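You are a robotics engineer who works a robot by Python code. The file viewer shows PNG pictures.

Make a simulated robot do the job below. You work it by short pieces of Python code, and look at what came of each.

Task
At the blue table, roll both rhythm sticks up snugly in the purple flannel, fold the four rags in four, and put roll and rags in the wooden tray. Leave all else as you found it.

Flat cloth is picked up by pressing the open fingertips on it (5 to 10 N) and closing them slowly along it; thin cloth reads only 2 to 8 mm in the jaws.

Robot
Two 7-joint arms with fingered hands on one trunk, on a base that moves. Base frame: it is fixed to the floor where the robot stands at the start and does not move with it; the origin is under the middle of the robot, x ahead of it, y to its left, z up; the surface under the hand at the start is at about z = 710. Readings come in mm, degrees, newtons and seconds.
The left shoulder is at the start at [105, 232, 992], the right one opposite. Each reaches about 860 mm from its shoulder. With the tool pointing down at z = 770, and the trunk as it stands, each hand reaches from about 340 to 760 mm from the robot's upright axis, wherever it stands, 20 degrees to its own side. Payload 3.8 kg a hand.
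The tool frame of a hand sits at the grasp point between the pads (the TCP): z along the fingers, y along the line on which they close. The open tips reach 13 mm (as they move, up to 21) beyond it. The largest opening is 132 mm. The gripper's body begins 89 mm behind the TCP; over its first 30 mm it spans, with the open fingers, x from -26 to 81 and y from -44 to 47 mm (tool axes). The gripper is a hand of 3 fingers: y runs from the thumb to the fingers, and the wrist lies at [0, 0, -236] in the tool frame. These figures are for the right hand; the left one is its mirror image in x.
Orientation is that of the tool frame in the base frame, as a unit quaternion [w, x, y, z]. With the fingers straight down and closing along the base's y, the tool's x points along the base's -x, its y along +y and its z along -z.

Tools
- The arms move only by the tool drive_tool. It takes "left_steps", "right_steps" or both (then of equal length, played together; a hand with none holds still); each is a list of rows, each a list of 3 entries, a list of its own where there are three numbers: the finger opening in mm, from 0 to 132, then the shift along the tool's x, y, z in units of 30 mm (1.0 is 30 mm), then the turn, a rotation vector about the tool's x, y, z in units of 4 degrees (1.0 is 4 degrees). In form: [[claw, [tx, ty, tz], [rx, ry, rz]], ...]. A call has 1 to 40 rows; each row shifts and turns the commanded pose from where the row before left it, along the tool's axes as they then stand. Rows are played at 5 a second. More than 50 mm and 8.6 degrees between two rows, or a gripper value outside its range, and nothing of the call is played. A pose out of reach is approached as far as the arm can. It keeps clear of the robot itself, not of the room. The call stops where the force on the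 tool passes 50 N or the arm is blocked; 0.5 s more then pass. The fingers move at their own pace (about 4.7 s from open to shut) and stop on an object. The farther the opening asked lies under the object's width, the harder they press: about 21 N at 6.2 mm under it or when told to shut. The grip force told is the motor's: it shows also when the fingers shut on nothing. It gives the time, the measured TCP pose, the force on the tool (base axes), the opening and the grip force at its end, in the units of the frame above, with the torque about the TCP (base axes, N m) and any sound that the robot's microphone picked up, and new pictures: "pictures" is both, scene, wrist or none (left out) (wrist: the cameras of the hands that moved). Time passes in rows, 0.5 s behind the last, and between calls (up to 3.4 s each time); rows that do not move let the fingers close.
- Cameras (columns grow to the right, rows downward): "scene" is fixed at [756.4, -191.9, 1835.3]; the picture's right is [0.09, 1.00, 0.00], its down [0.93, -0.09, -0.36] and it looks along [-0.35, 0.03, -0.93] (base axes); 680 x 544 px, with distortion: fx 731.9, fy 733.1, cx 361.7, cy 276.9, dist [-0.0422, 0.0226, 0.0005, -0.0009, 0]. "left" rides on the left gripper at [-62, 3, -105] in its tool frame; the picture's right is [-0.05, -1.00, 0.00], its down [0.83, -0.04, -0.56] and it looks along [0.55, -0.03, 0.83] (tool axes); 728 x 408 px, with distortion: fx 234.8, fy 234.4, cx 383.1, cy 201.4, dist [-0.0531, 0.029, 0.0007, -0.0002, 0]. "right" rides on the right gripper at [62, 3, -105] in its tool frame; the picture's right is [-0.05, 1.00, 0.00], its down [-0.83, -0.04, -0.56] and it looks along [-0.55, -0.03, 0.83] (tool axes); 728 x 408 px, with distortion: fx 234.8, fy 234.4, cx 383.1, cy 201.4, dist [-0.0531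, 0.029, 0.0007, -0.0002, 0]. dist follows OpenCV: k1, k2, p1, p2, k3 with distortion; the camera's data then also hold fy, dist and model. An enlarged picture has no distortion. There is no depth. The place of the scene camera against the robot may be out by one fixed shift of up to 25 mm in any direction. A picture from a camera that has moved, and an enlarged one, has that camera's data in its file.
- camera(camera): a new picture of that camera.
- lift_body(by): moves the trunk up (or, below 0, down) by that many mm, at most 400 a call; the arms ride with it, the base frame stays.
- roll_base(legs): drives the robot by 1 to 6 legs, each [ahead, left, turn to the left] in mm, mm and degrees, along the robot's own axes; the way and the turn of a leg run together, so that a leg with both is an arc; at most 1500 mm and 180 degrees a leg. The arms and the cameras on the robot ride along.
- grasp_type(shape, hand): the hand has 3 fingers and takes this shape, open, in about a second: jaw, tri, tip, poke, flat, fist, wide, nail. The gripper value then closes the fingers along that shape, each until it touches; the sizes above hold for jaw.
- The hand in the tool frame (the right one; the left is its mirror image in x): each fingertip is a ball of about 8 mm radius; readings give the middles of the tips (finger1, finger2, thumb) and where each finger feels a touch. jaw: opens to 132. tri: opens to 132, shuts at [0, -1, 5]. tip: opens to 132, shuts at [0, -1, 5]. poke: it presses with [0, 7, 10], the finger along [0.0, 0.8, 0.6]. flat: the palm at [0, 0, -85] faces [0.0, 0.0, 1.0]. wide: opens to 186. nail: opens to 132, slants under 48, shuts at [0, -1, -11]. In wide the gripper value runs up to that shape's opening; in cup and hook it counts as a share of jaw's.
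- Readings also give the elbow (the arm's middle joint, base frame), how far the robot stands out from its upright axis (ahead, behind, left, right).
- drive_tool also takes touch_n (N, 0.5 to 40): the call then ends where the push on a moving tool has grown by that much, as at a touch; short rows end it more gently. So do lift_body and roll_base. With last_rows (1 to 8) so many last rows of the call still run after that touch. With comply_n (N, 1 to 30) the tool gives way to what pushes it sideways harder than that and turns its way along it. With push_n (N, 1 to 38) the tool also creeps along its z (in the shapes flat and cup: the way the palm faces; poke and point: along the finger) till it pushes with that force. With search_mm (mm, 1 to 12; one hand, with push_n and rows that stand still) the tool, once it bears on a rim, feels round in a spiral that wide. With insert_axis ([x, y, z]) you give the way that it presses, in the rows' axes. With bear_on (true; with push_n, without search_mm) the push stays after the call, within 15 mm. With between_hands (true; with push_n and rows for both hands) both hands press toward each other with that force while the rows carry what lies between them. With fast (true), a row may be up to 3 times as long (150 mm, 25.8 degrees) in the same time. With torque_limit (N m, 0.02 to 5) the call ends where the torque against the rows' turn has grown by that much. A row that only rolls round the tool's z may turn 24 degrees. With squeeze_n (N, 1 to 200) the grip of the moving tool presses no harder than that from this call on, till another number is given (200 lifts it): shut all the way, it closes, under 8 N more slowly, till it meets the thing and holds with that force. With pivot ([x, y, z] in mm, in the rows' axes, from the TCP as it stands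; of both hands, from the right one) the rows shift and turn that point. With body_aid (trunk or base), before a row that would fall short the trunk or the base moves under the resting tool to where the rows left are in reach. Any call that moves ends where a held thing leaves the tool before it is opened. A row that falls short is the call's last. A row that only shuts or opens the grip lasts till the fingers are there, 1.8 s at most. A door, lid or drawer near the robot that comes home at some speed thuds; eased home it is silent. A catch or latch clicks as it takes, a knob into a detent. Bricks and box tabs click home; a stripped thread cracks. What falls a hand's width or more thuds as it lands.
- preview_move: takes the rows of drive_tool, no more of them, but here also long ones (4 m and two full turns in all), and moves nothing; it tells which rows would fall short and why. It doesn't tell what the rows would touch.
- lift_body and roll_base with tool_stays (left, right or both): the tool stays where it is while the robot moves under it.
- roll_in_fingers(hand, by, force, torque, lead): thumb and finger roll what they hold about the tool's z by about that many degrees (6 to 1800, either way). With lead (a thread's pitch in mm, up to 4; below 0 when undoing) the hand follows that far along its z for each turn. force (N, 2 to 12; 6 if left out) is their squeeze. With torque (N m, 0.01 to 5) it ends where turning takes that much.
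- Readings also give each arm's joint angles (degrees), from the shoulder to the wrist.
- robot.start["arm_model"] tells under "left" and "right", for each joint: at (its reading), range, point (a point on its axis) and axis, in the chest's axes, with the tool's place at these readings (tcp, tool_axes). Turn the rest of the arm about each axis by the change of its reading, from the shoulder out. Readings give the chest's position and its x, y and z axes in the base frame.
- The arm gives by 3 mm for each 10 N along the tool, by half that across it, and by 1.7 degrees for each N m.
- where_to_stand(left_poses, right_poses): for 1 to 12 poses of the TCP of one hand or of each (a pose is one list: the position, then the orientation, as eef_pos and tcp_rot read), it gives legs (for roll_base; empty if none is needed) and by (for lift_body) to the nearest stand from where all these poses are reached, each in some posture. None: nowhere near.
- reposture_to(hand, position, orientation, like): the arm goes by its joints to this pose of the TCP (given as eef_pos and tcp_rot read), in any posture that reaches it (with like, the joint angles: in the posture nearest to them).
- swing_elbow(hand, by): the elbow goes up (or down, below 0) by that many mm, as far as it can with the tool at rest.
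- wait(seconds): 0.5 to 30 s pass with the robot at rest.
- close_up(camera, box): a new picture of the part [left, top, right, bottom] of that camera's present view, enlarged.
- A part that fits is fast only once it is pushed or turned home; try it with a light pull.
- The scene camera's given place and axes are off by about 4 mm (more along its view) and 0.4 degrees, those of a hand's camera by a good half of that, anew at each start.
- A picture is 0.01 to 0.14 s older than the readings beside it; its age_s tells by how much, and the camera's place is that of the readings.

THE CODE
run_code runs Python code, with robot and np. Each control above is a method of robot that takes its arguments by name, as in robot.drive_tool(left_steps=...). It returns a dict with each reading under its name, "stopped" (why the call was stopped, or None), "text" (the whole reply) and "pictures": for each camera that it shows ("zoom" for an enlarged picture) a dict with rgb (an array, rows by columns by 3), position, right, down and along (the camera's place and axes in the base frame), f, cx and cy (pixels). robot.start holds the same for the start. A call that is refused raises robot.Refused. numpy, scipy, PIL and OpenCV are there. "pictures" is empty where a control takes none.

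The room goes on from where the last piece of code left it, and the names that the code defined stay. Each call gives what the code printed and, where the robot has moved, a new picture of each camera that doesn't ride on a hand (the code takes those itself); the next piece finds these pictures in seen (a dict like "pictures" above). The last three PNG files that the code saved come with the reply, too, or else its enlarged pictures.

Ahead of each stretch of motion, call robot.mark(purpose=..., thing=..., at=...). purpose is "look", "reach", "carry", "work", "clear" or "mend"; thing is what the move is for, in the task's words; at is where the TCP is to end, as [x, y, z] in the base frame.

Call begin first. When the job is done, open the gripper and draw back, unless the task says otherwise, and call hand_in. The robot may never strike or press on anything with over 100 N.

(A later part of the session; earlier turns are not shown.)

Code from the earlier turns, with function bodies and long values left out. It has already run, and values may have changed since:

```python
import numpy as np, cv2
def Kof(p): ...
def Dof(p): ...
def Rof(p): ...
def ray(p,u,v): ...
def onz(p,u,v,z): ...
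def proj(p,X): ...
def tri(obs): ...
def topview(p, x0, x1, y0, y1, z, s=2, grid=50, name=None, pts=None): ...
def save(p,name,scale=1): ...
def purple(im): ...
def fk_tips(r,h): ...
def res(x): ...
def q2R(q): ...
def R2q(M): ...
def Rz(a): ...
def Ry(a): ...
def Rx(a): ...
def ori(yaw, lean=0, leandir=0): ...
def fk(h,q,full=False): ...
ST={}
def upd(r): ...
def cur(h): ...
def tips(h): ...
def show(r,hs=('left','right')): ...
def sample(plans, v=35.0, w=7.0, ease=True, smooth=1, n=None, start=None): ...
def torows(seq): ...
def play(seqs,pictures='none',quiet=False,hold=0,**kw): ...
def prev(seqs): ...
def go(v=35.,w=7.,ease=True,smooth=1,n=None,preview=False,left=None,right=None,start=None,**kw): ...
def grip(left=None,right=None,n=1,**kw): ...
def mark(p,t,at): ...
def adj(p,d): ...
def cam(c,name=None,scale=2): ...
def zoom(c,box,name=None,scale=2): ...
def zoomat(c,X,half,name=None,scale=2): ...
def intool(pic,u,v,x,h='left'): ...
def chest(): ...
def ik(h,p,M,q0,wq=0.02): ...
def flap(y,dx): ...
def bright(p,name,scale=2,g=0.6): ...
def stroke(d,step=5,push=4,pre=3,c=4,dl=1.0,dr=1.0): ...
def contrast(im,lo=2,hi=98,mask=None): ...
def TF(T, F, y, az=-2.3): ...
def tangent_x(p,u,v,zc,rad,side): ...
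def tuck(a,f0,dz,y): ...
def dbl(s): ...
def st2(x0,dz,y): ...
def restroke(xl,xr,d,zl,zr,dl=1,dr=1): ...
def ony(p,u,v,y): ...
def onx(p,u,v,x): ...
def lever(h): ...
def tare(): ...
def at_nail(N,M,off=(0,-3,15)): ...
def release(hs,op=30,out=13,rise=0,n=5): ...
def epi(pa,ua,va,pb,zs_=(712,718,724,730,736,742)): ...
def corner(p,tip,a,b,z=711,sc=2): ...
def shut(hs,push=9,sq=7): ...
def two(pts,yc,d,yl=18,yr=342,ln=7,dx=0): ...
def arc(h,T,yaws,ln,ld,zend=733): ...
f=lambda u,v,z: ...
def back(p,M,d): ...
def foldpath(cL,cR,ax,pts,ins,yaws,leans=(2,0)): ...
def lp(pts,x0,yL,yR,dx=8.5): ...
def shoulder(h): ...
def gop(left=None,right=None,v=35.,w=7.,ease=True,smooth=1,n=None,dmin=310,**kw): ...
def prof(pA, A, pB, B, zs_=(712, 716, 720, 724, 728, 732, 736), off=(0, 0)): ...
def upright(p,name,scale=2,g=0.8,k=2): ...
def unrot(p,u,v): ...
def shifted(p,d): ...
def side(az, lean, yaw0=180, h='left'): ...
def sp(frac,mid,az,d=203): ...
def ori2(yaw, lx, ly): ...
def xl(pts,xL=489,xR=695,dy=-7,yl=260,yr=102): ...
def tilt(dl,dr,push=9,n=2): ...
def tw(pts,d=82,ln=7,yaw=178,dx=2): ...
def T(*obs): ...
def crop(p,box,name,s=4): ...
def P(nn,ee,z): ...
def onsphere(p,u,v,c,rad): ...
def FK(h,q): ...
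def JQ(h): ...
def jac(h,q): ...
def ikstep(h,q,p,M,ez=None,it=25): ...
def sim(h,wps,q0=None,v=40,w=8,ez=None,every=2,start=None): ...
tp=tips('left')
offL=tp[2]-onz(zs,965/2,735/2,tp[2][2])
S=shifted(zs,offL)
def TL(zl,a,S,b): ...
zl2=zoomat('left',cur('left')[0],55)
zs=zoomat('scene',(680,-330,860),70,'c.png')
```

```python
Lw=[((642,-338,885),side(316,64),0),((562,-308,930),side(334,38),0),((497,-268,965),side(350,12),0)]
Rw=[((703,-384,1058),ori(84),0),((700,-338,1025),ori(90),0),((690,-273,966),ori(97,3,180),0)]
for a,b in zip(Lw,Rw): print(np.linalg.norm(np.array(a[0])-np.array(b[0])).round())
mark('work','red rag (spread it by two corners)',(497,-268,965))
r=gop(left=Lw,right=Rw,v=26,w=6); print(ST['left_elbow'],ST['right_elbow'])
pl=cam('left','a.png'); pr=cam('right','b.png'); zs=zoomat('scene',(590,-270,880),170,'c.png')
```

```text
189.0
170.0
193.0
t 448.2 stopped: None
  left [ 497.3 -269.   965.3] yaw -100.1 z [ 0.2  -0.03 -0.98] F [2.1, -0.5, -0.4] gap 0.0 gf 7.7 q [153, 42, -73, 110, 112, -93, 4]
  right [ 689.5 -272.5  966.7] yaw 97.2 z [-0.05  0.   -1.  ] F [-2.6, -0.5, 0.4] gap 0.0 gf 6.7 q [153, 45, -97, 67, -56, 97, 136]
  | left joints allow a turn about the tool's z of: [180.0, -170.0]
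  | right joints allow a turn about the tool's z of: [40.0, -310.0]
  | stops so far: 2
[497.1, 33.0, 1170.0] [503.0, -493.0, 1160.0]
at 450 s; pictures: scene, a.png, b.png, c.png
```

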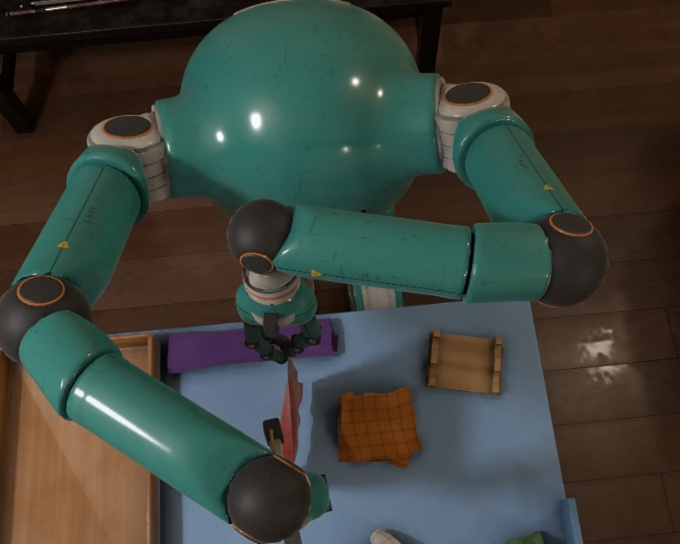

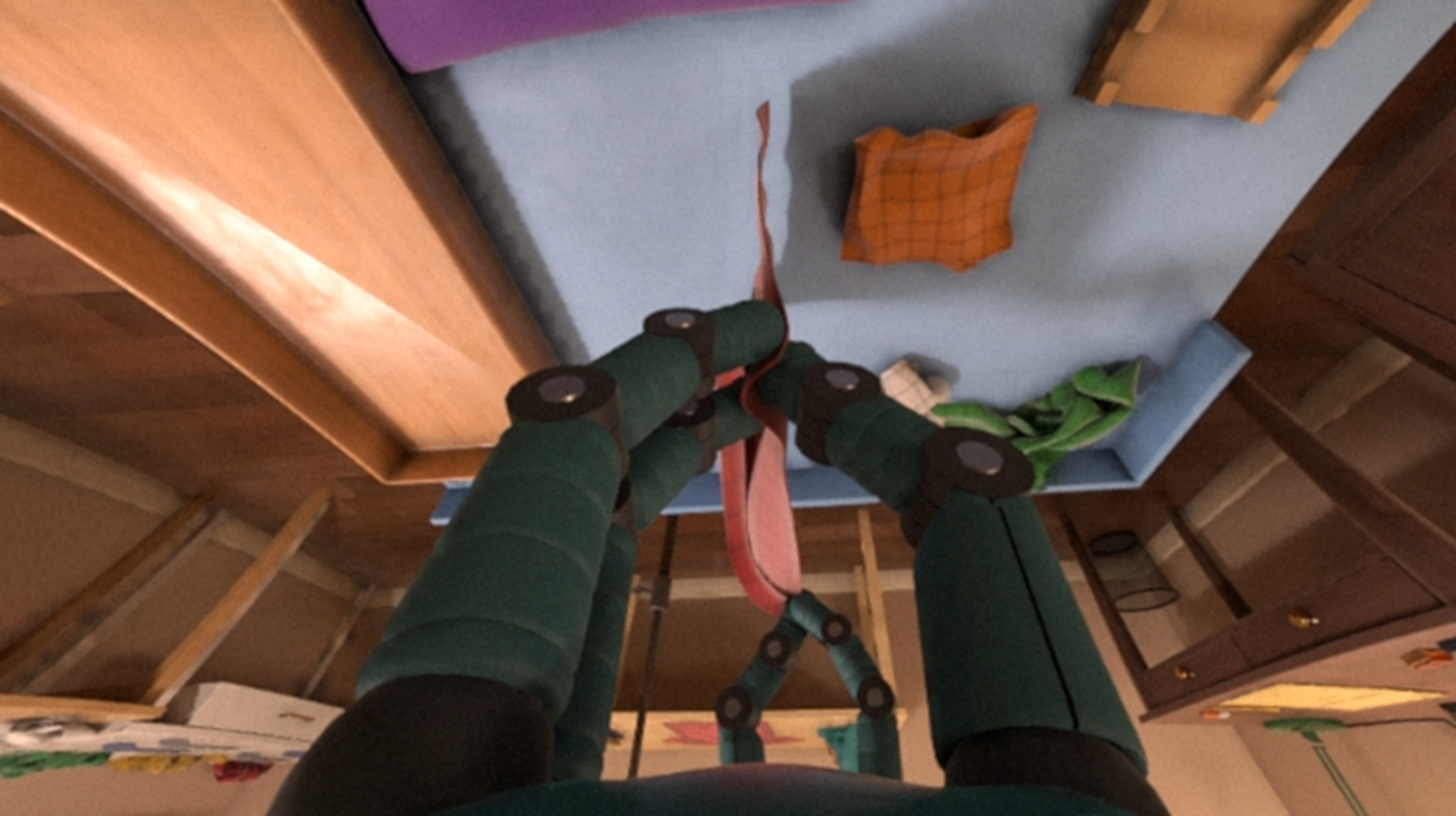

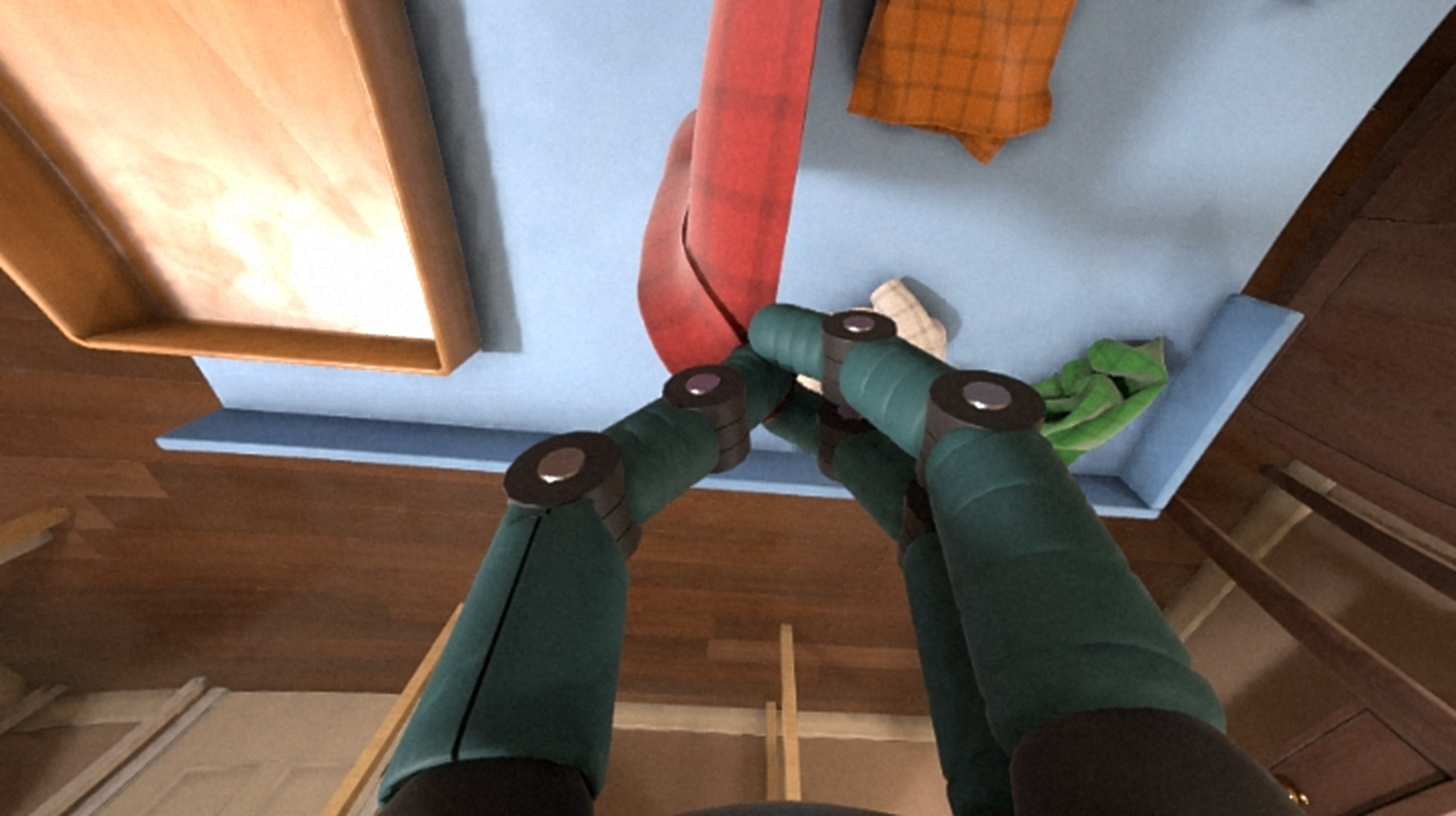

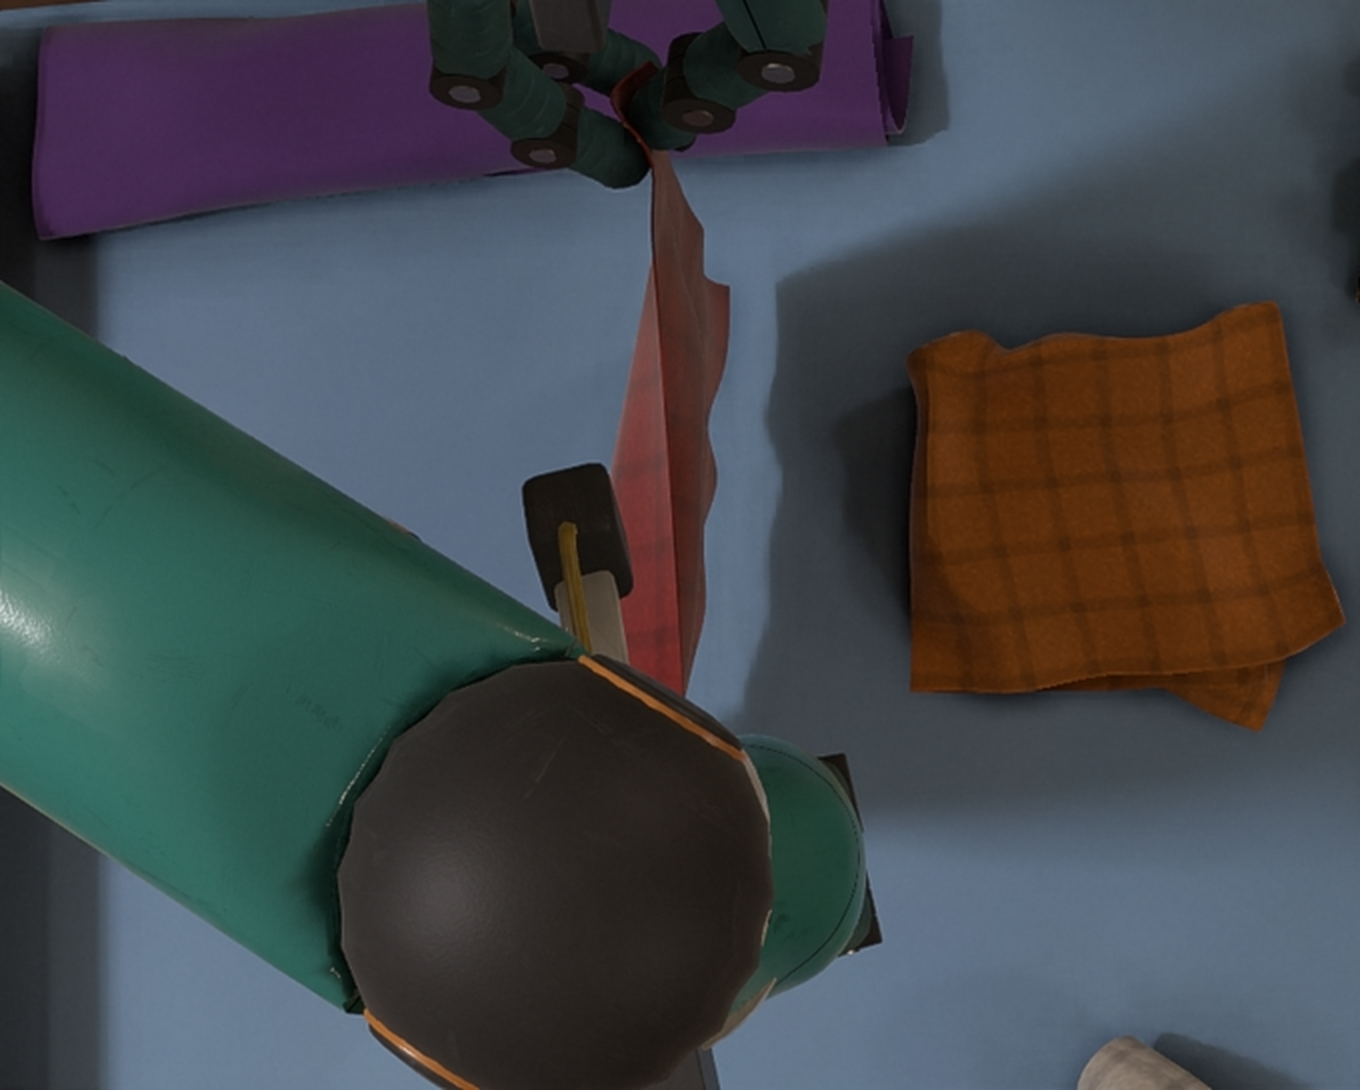

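```python
P_w2=pr;P_g2=pl
z1=zoom('left',[320,150,470,330]); upright(z1,'a.png',2,0.8)
z2=zoom('right',[290,30,460,220]); bright(z2,'b.png',2,0.9)
```

```text
at 450 s; pictures: a.png, b.png
```

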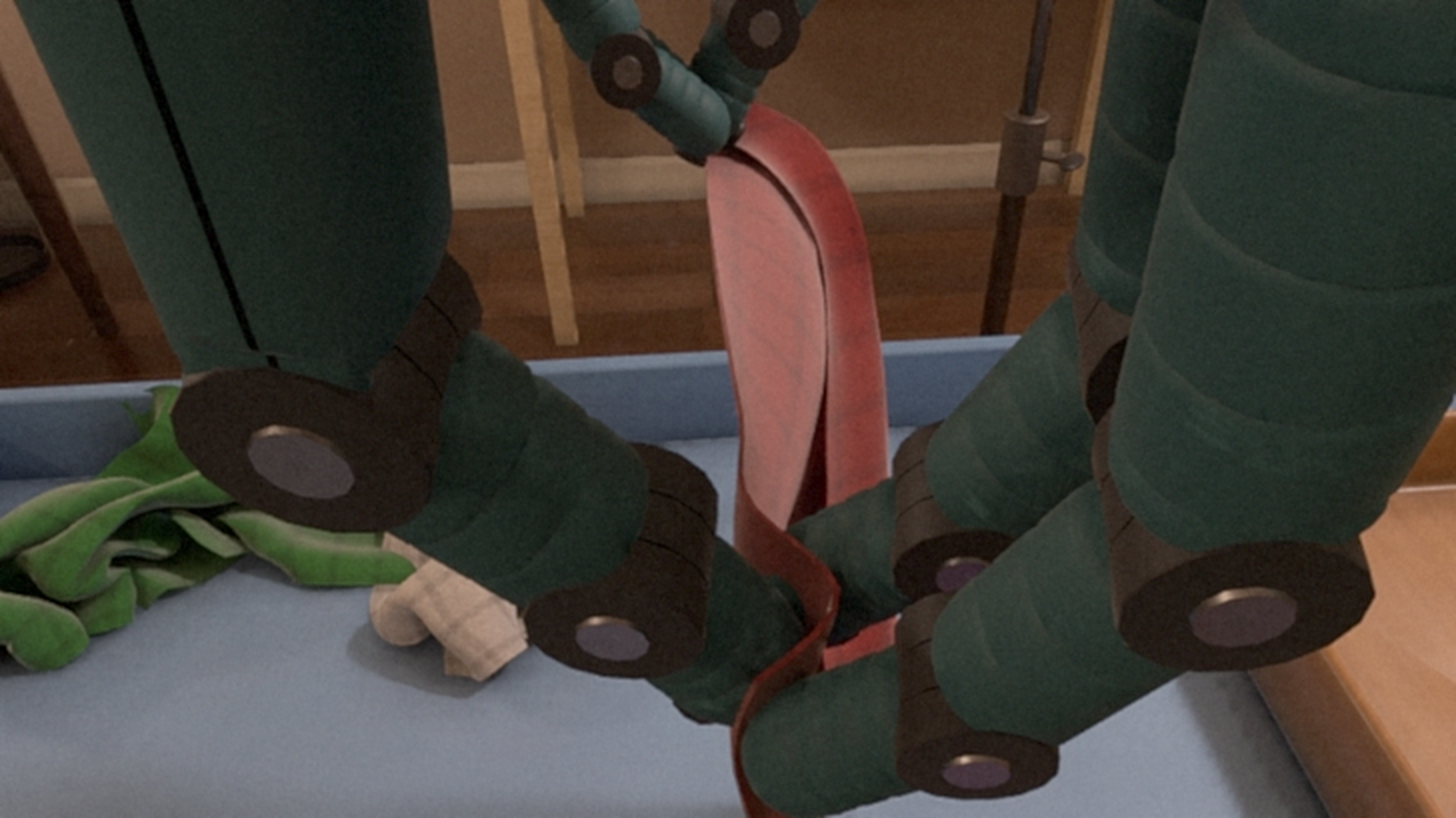

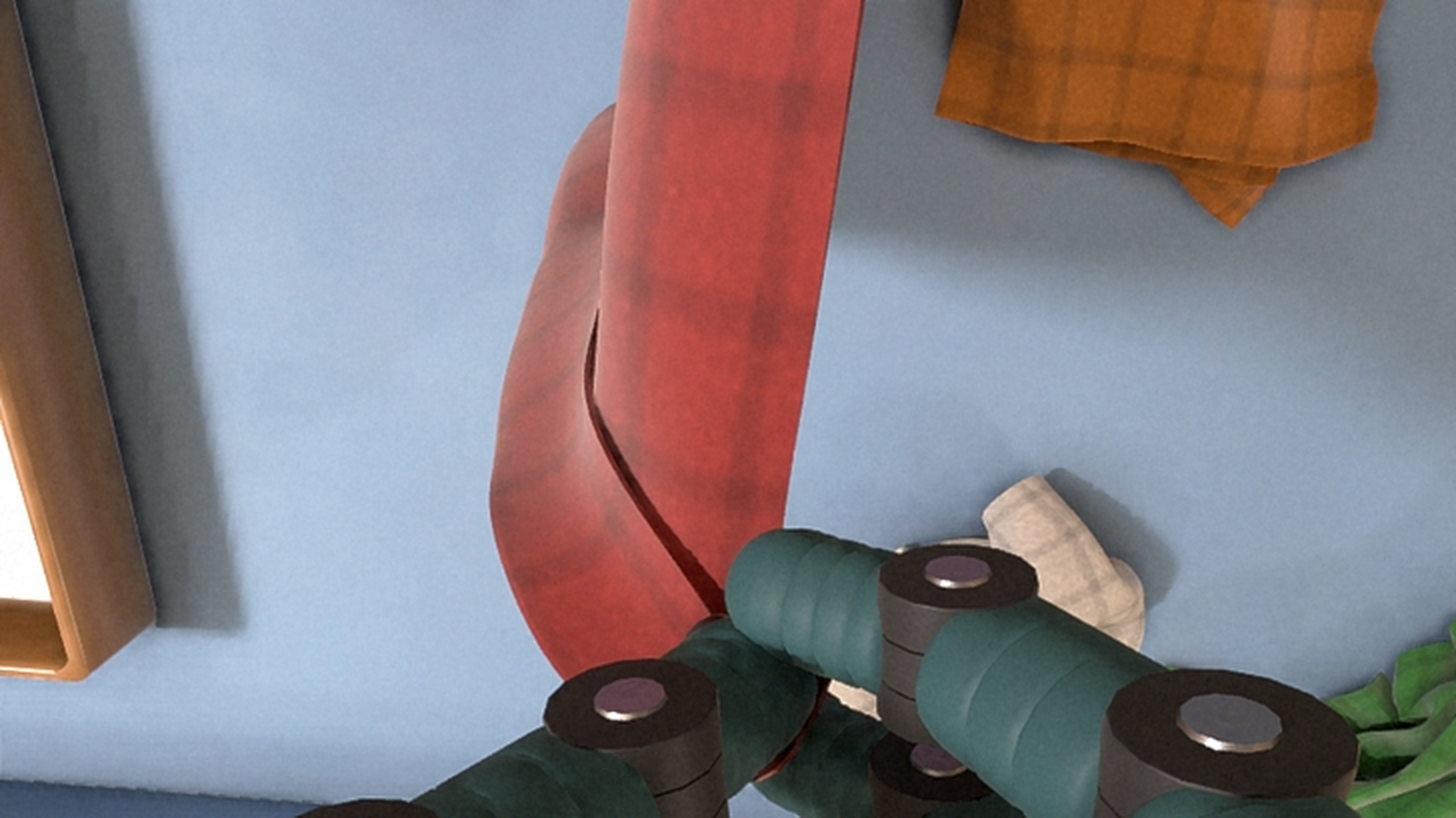

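```python
mark('work','red rag (unroll its far edge)',(683,-276,966))
r=gop(right=[((683,-276,966),ori(180,5,180),0)],w=8)
pl=cam('left'); z1=zoom('left',[320,150,470,330]); upright(z1,'a.png',2,0.8); pr=cam('right','b.png'); zs=zoomat('scene',(590,-270,880),170,'c.png')
```

```text
t 452.4 stopped: None
  right [ 684.2 -276.7  966. ] yaw 179.4 z [-0.09  0.   -1.  ] F [0.2, -0.7, -0.1] gap 0.0 gf 6.6 q [147, 45, -86, 67, -62, 104, 56]
  | right joints allow a turn about the tool's z of: [130.0, -230.0]
  | stops so far: 2
at 454 s; pictures: scene, a.png, b.png, c.png
```

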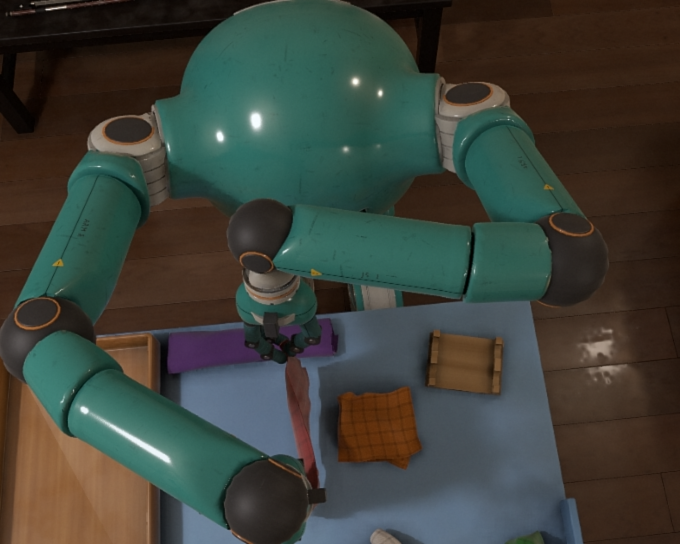

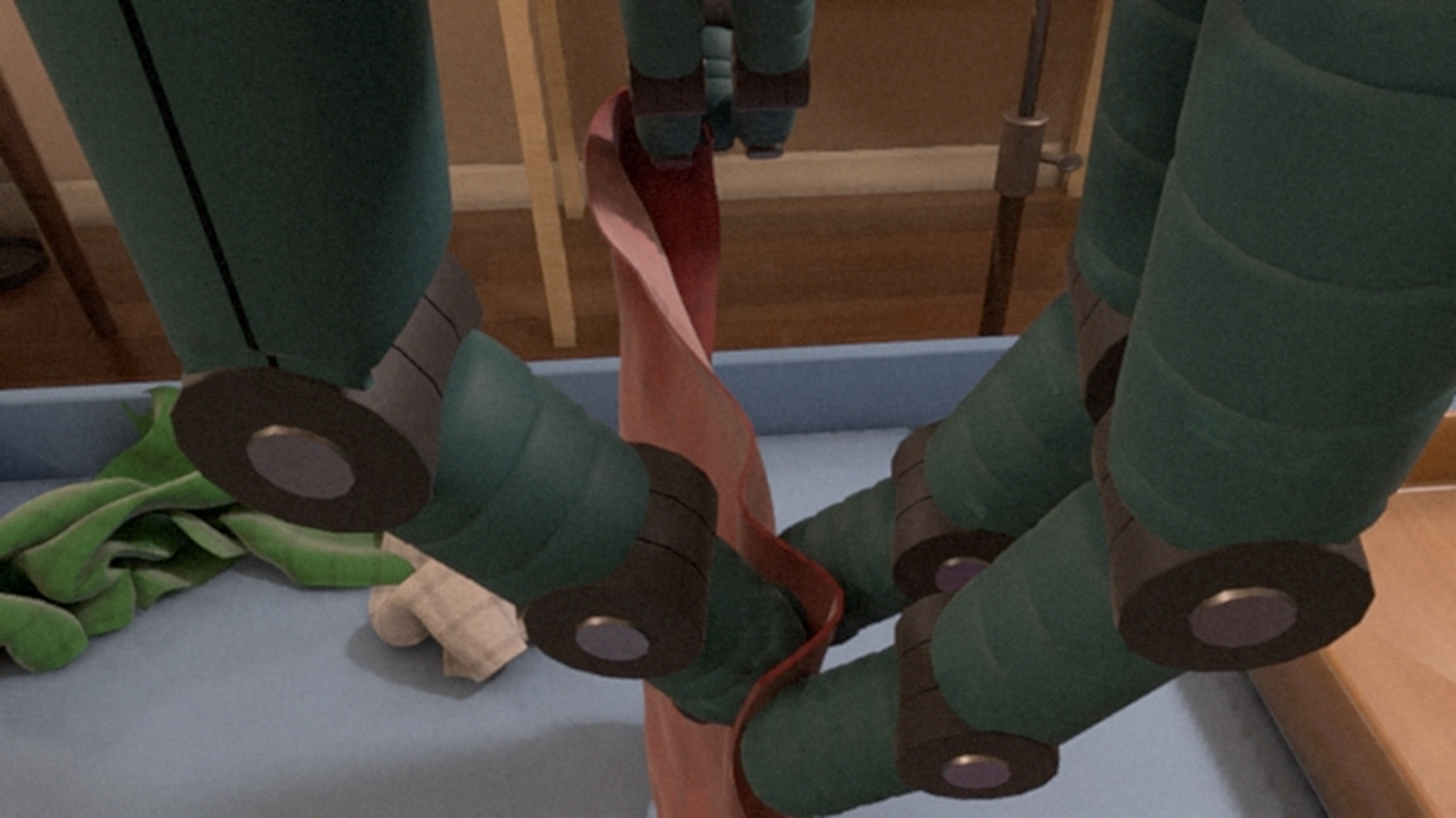

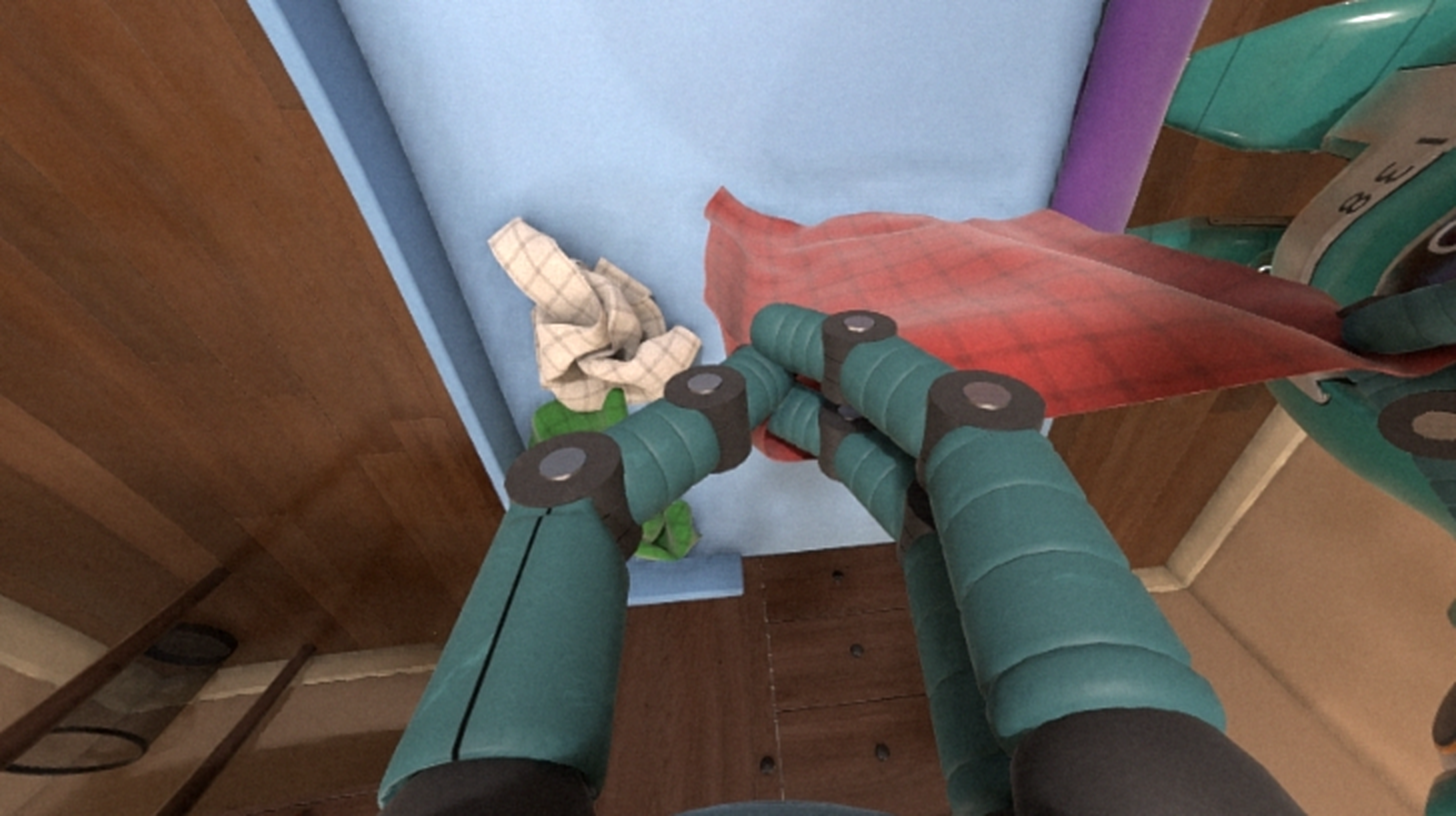

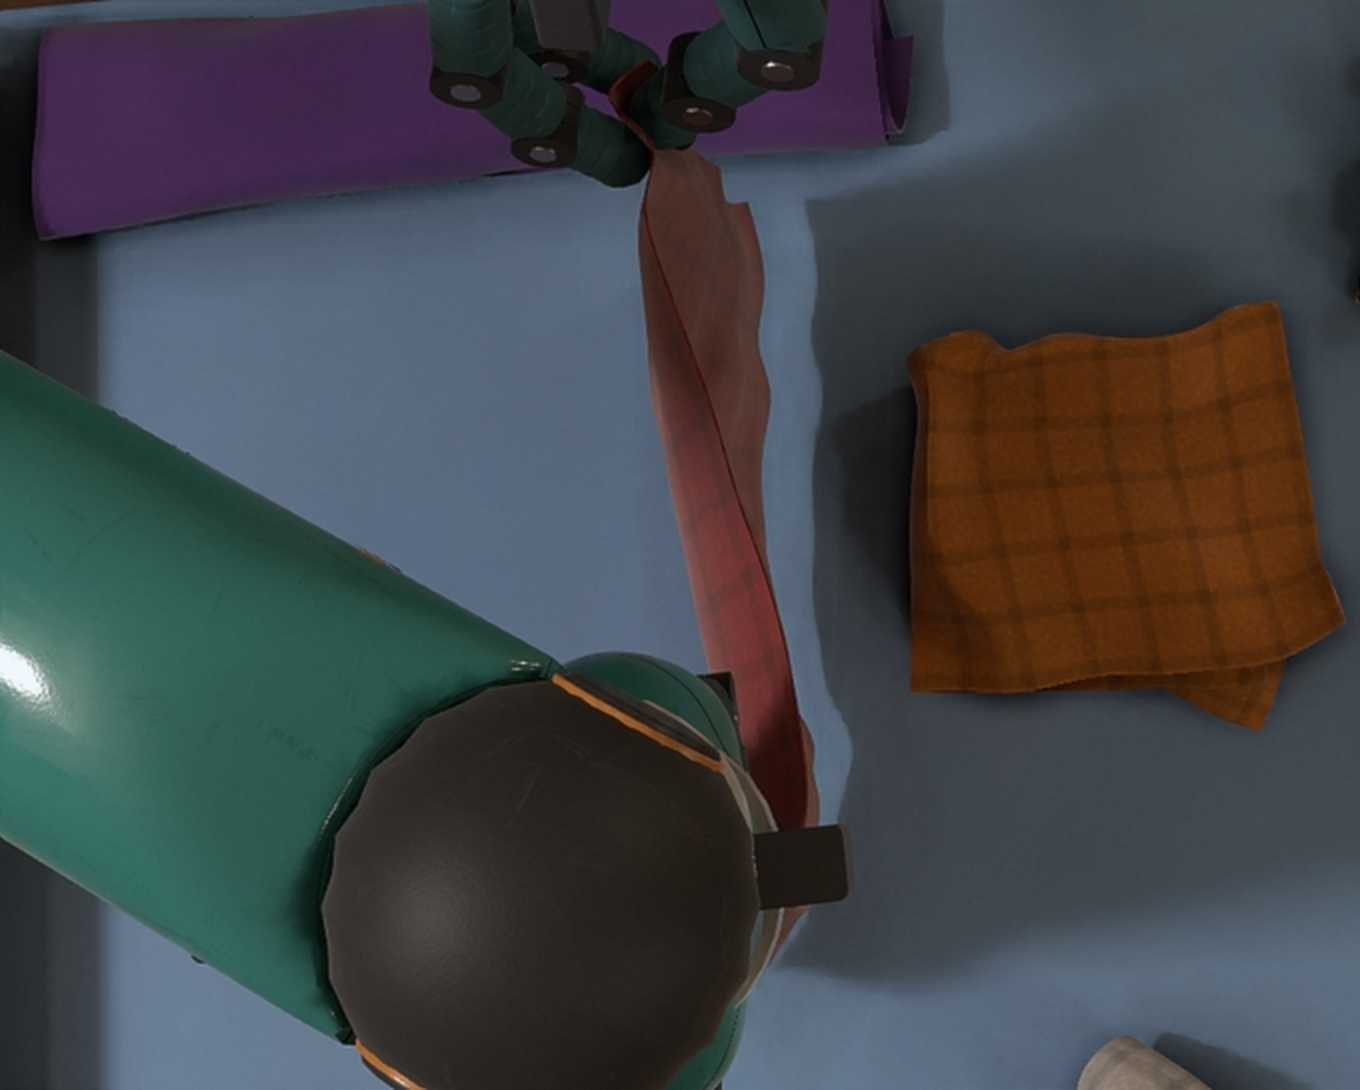

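```python
mark('work','red rag (unroll its far edge)',(699,-274,966))
r=gop(right=[((690,-279,966),ori(220,5,180),0),((699,-274,966),ori(258,5,180),0)],w=8)
pl=cam('left'); z1=zoom('left',[320,150,470,330]); upright(z1,'a.png',2,0.8); pr=cam('right','b.png'); zs=zoomat('scene',(590,-270,880),170,'c.png'); print(ST['left_force'])
```

```text
t 457.1 stopped: None
  right [ 698.5 -273.7  966.3] yaw -101.6 z [-0.08 -0.   -1.  ] F [0.0, -0.7, 0.3] gap 0.0 gf 7.6 q [144, 42, -80, 61, -68, 107, -24]
  | right joints allow a turn about the tool's z of: [210.0, -150.0]
  | stops so far: 2
[-0.5, -0.4, 0.0]
at 457 s; pictures: scene, a.png, b.png, c.png
```

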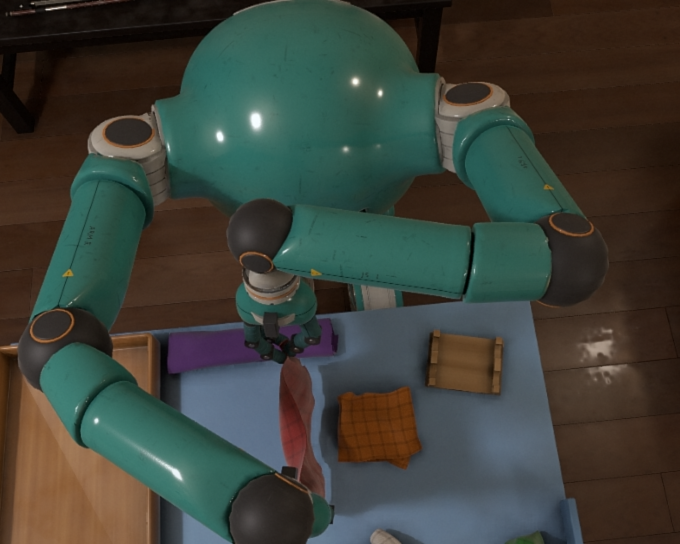

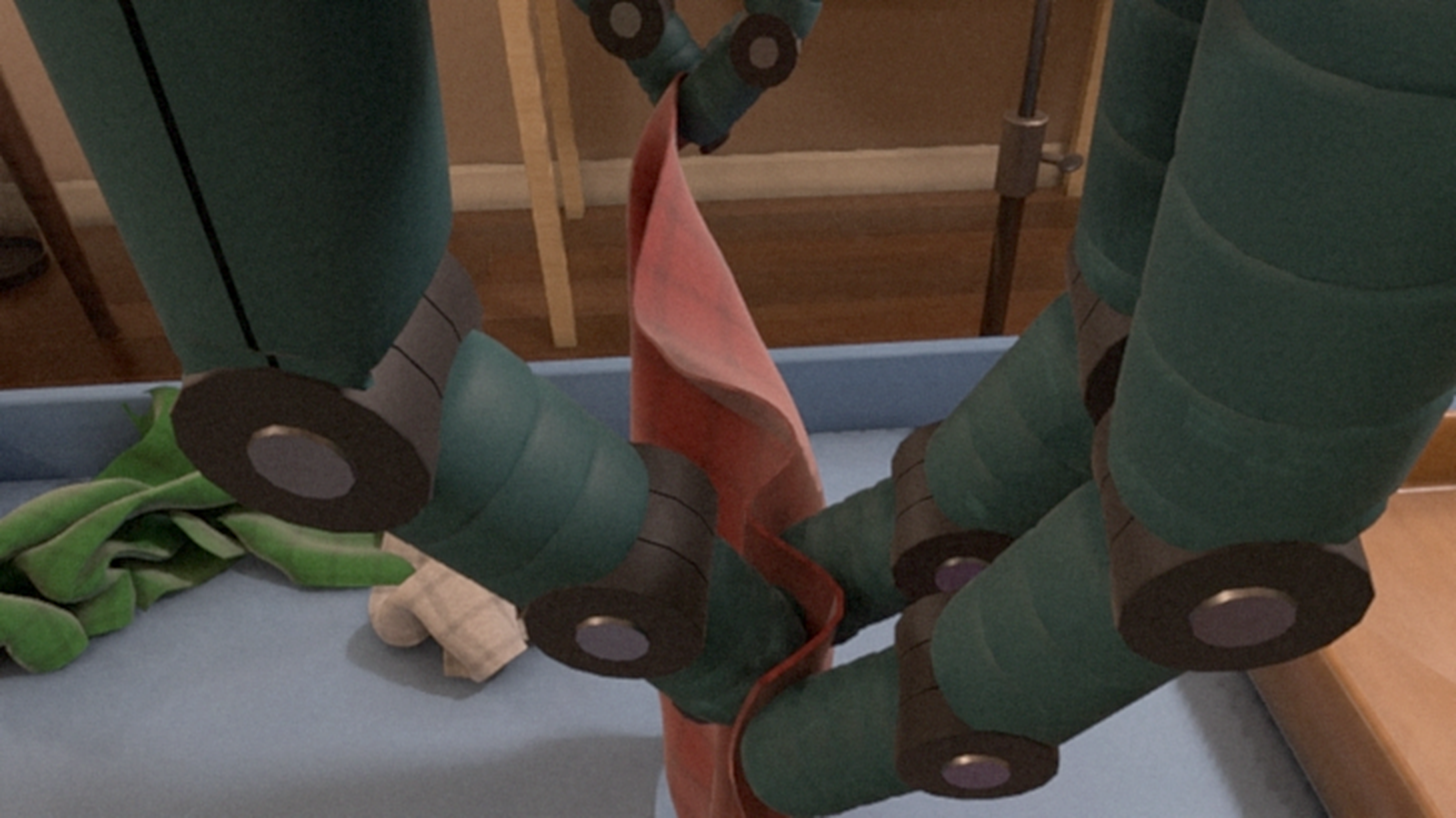

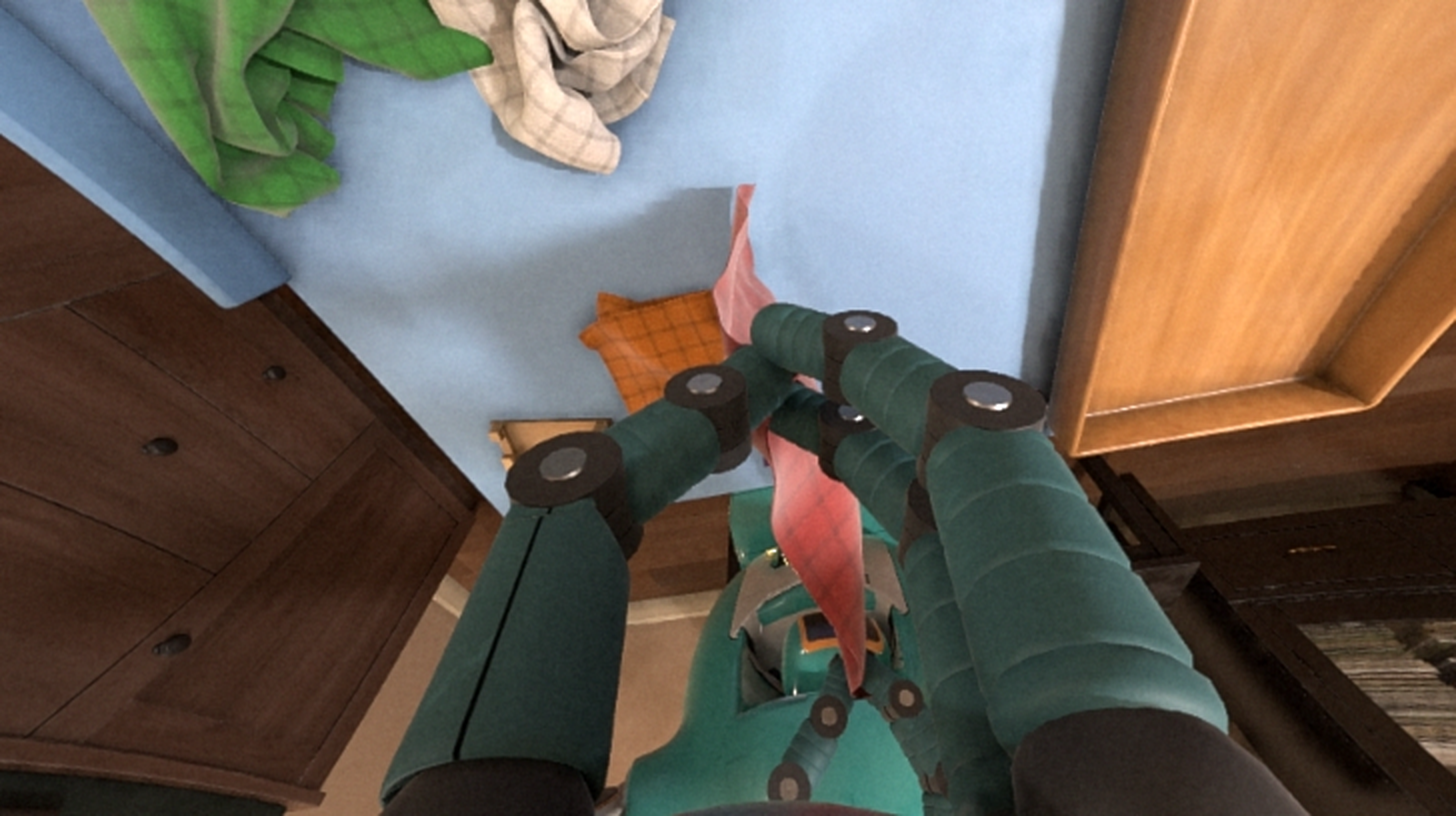

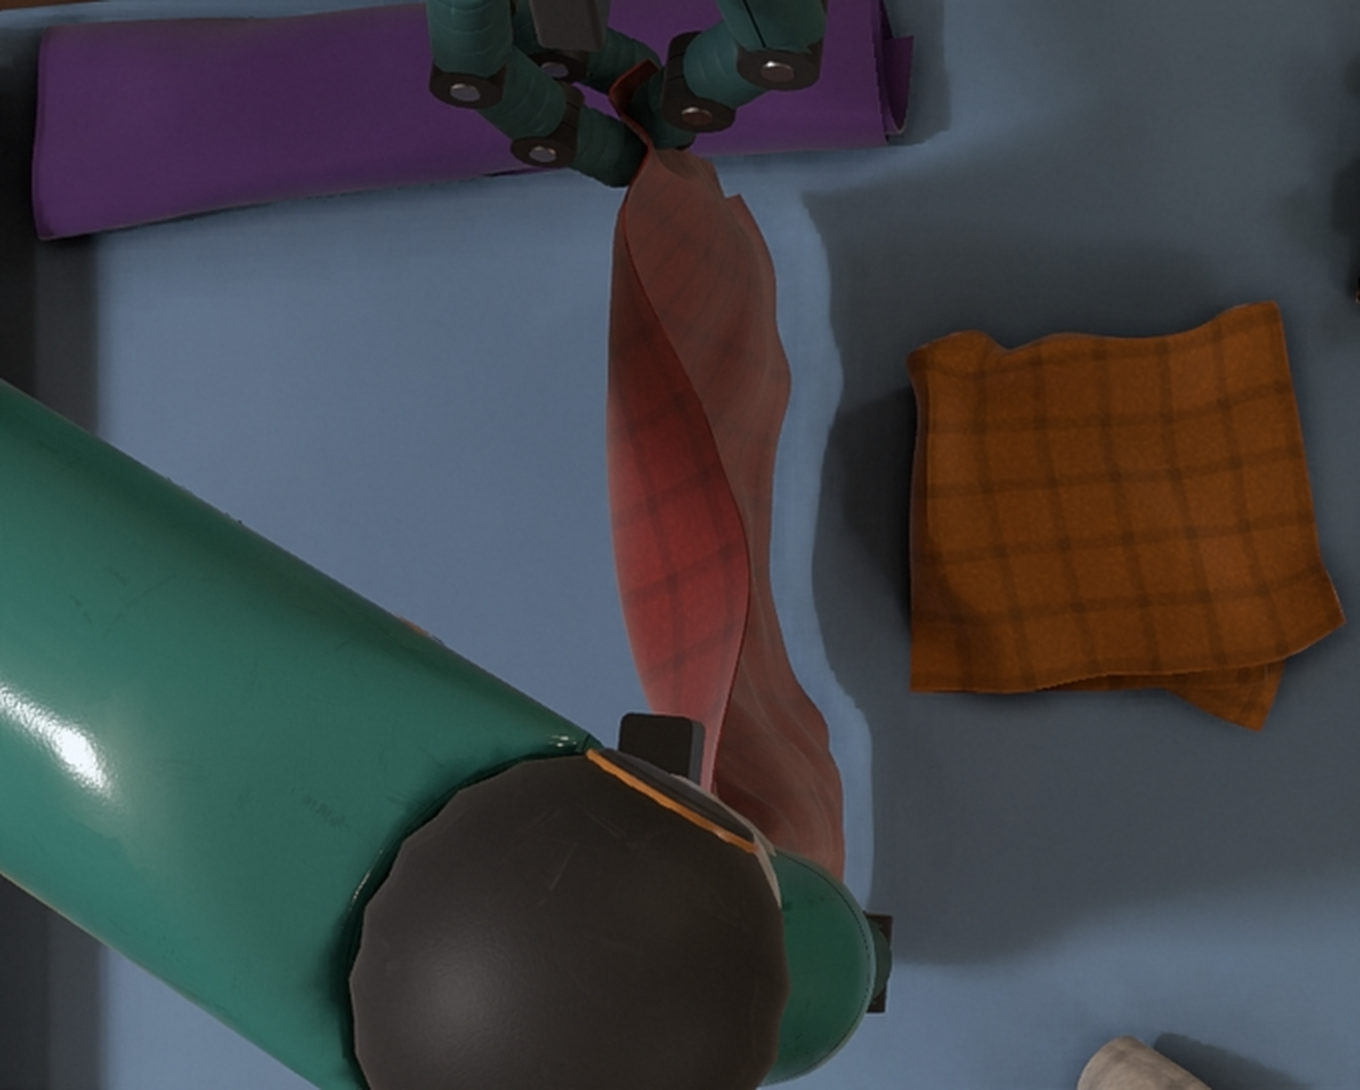

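```python
def xl(pts,xL=489,xR=695,dy=-7,yl=262,yr=262,dzR=1):
    return dict(left=[((xL,y,z),ori2(yl,12,ln),0,v) for y,z,ln,v in pts],right=[((xR,y+dy,z+dzR),ori2(yr,-5,ln),0,v) for y,z,ln,v in pts])
mark('work','red rag (first fold)',(490,-420,820))
r=gop(**xl([(-280,942,3,12),(-312,910,6,20),(-362,866,8,20),(-420,820,8,20)],xL=490,xR=704,dzR=6)); print(ST['left_elbow'],ST['right_elbow'])
pl=cam('left','a.png'); pr=cam('right','b.png'); zs=zoomat('scene',(590,-340,740),190,None); bright(zs,'c.png',2,0.7)
```

```text
t 460.3 stopped: None
  left [ 489.9 -419.7  820.6] yaw -97.1 z [ 0.2   0.14 -0.97] F [-0.4, -0.4, 0.0] gap 0.0 gf 6.8 q [150, 6, -86, 81, 104, -88, 6]
  right [ 703.6 -427.9  825.3] yaw -98.3 z [-0.08  0.14 -0.99] F [0.0, -0.6, 0.7] gap 0.0 gf 6.6 q [123, 69, -79, 84, -71, 90, -38]
  | left joints allow a turn about the tool's z of: [180.0, -170.0]
  | right joints allow a turn about the tool's z of: [220.0, -130.0]
  | stops so far: 2
[481.9, -160.1, 1100.0] [487.0, -643.1, 1045.0]
at 461 s; pictures: scene, a.png, b.png, c.png
```

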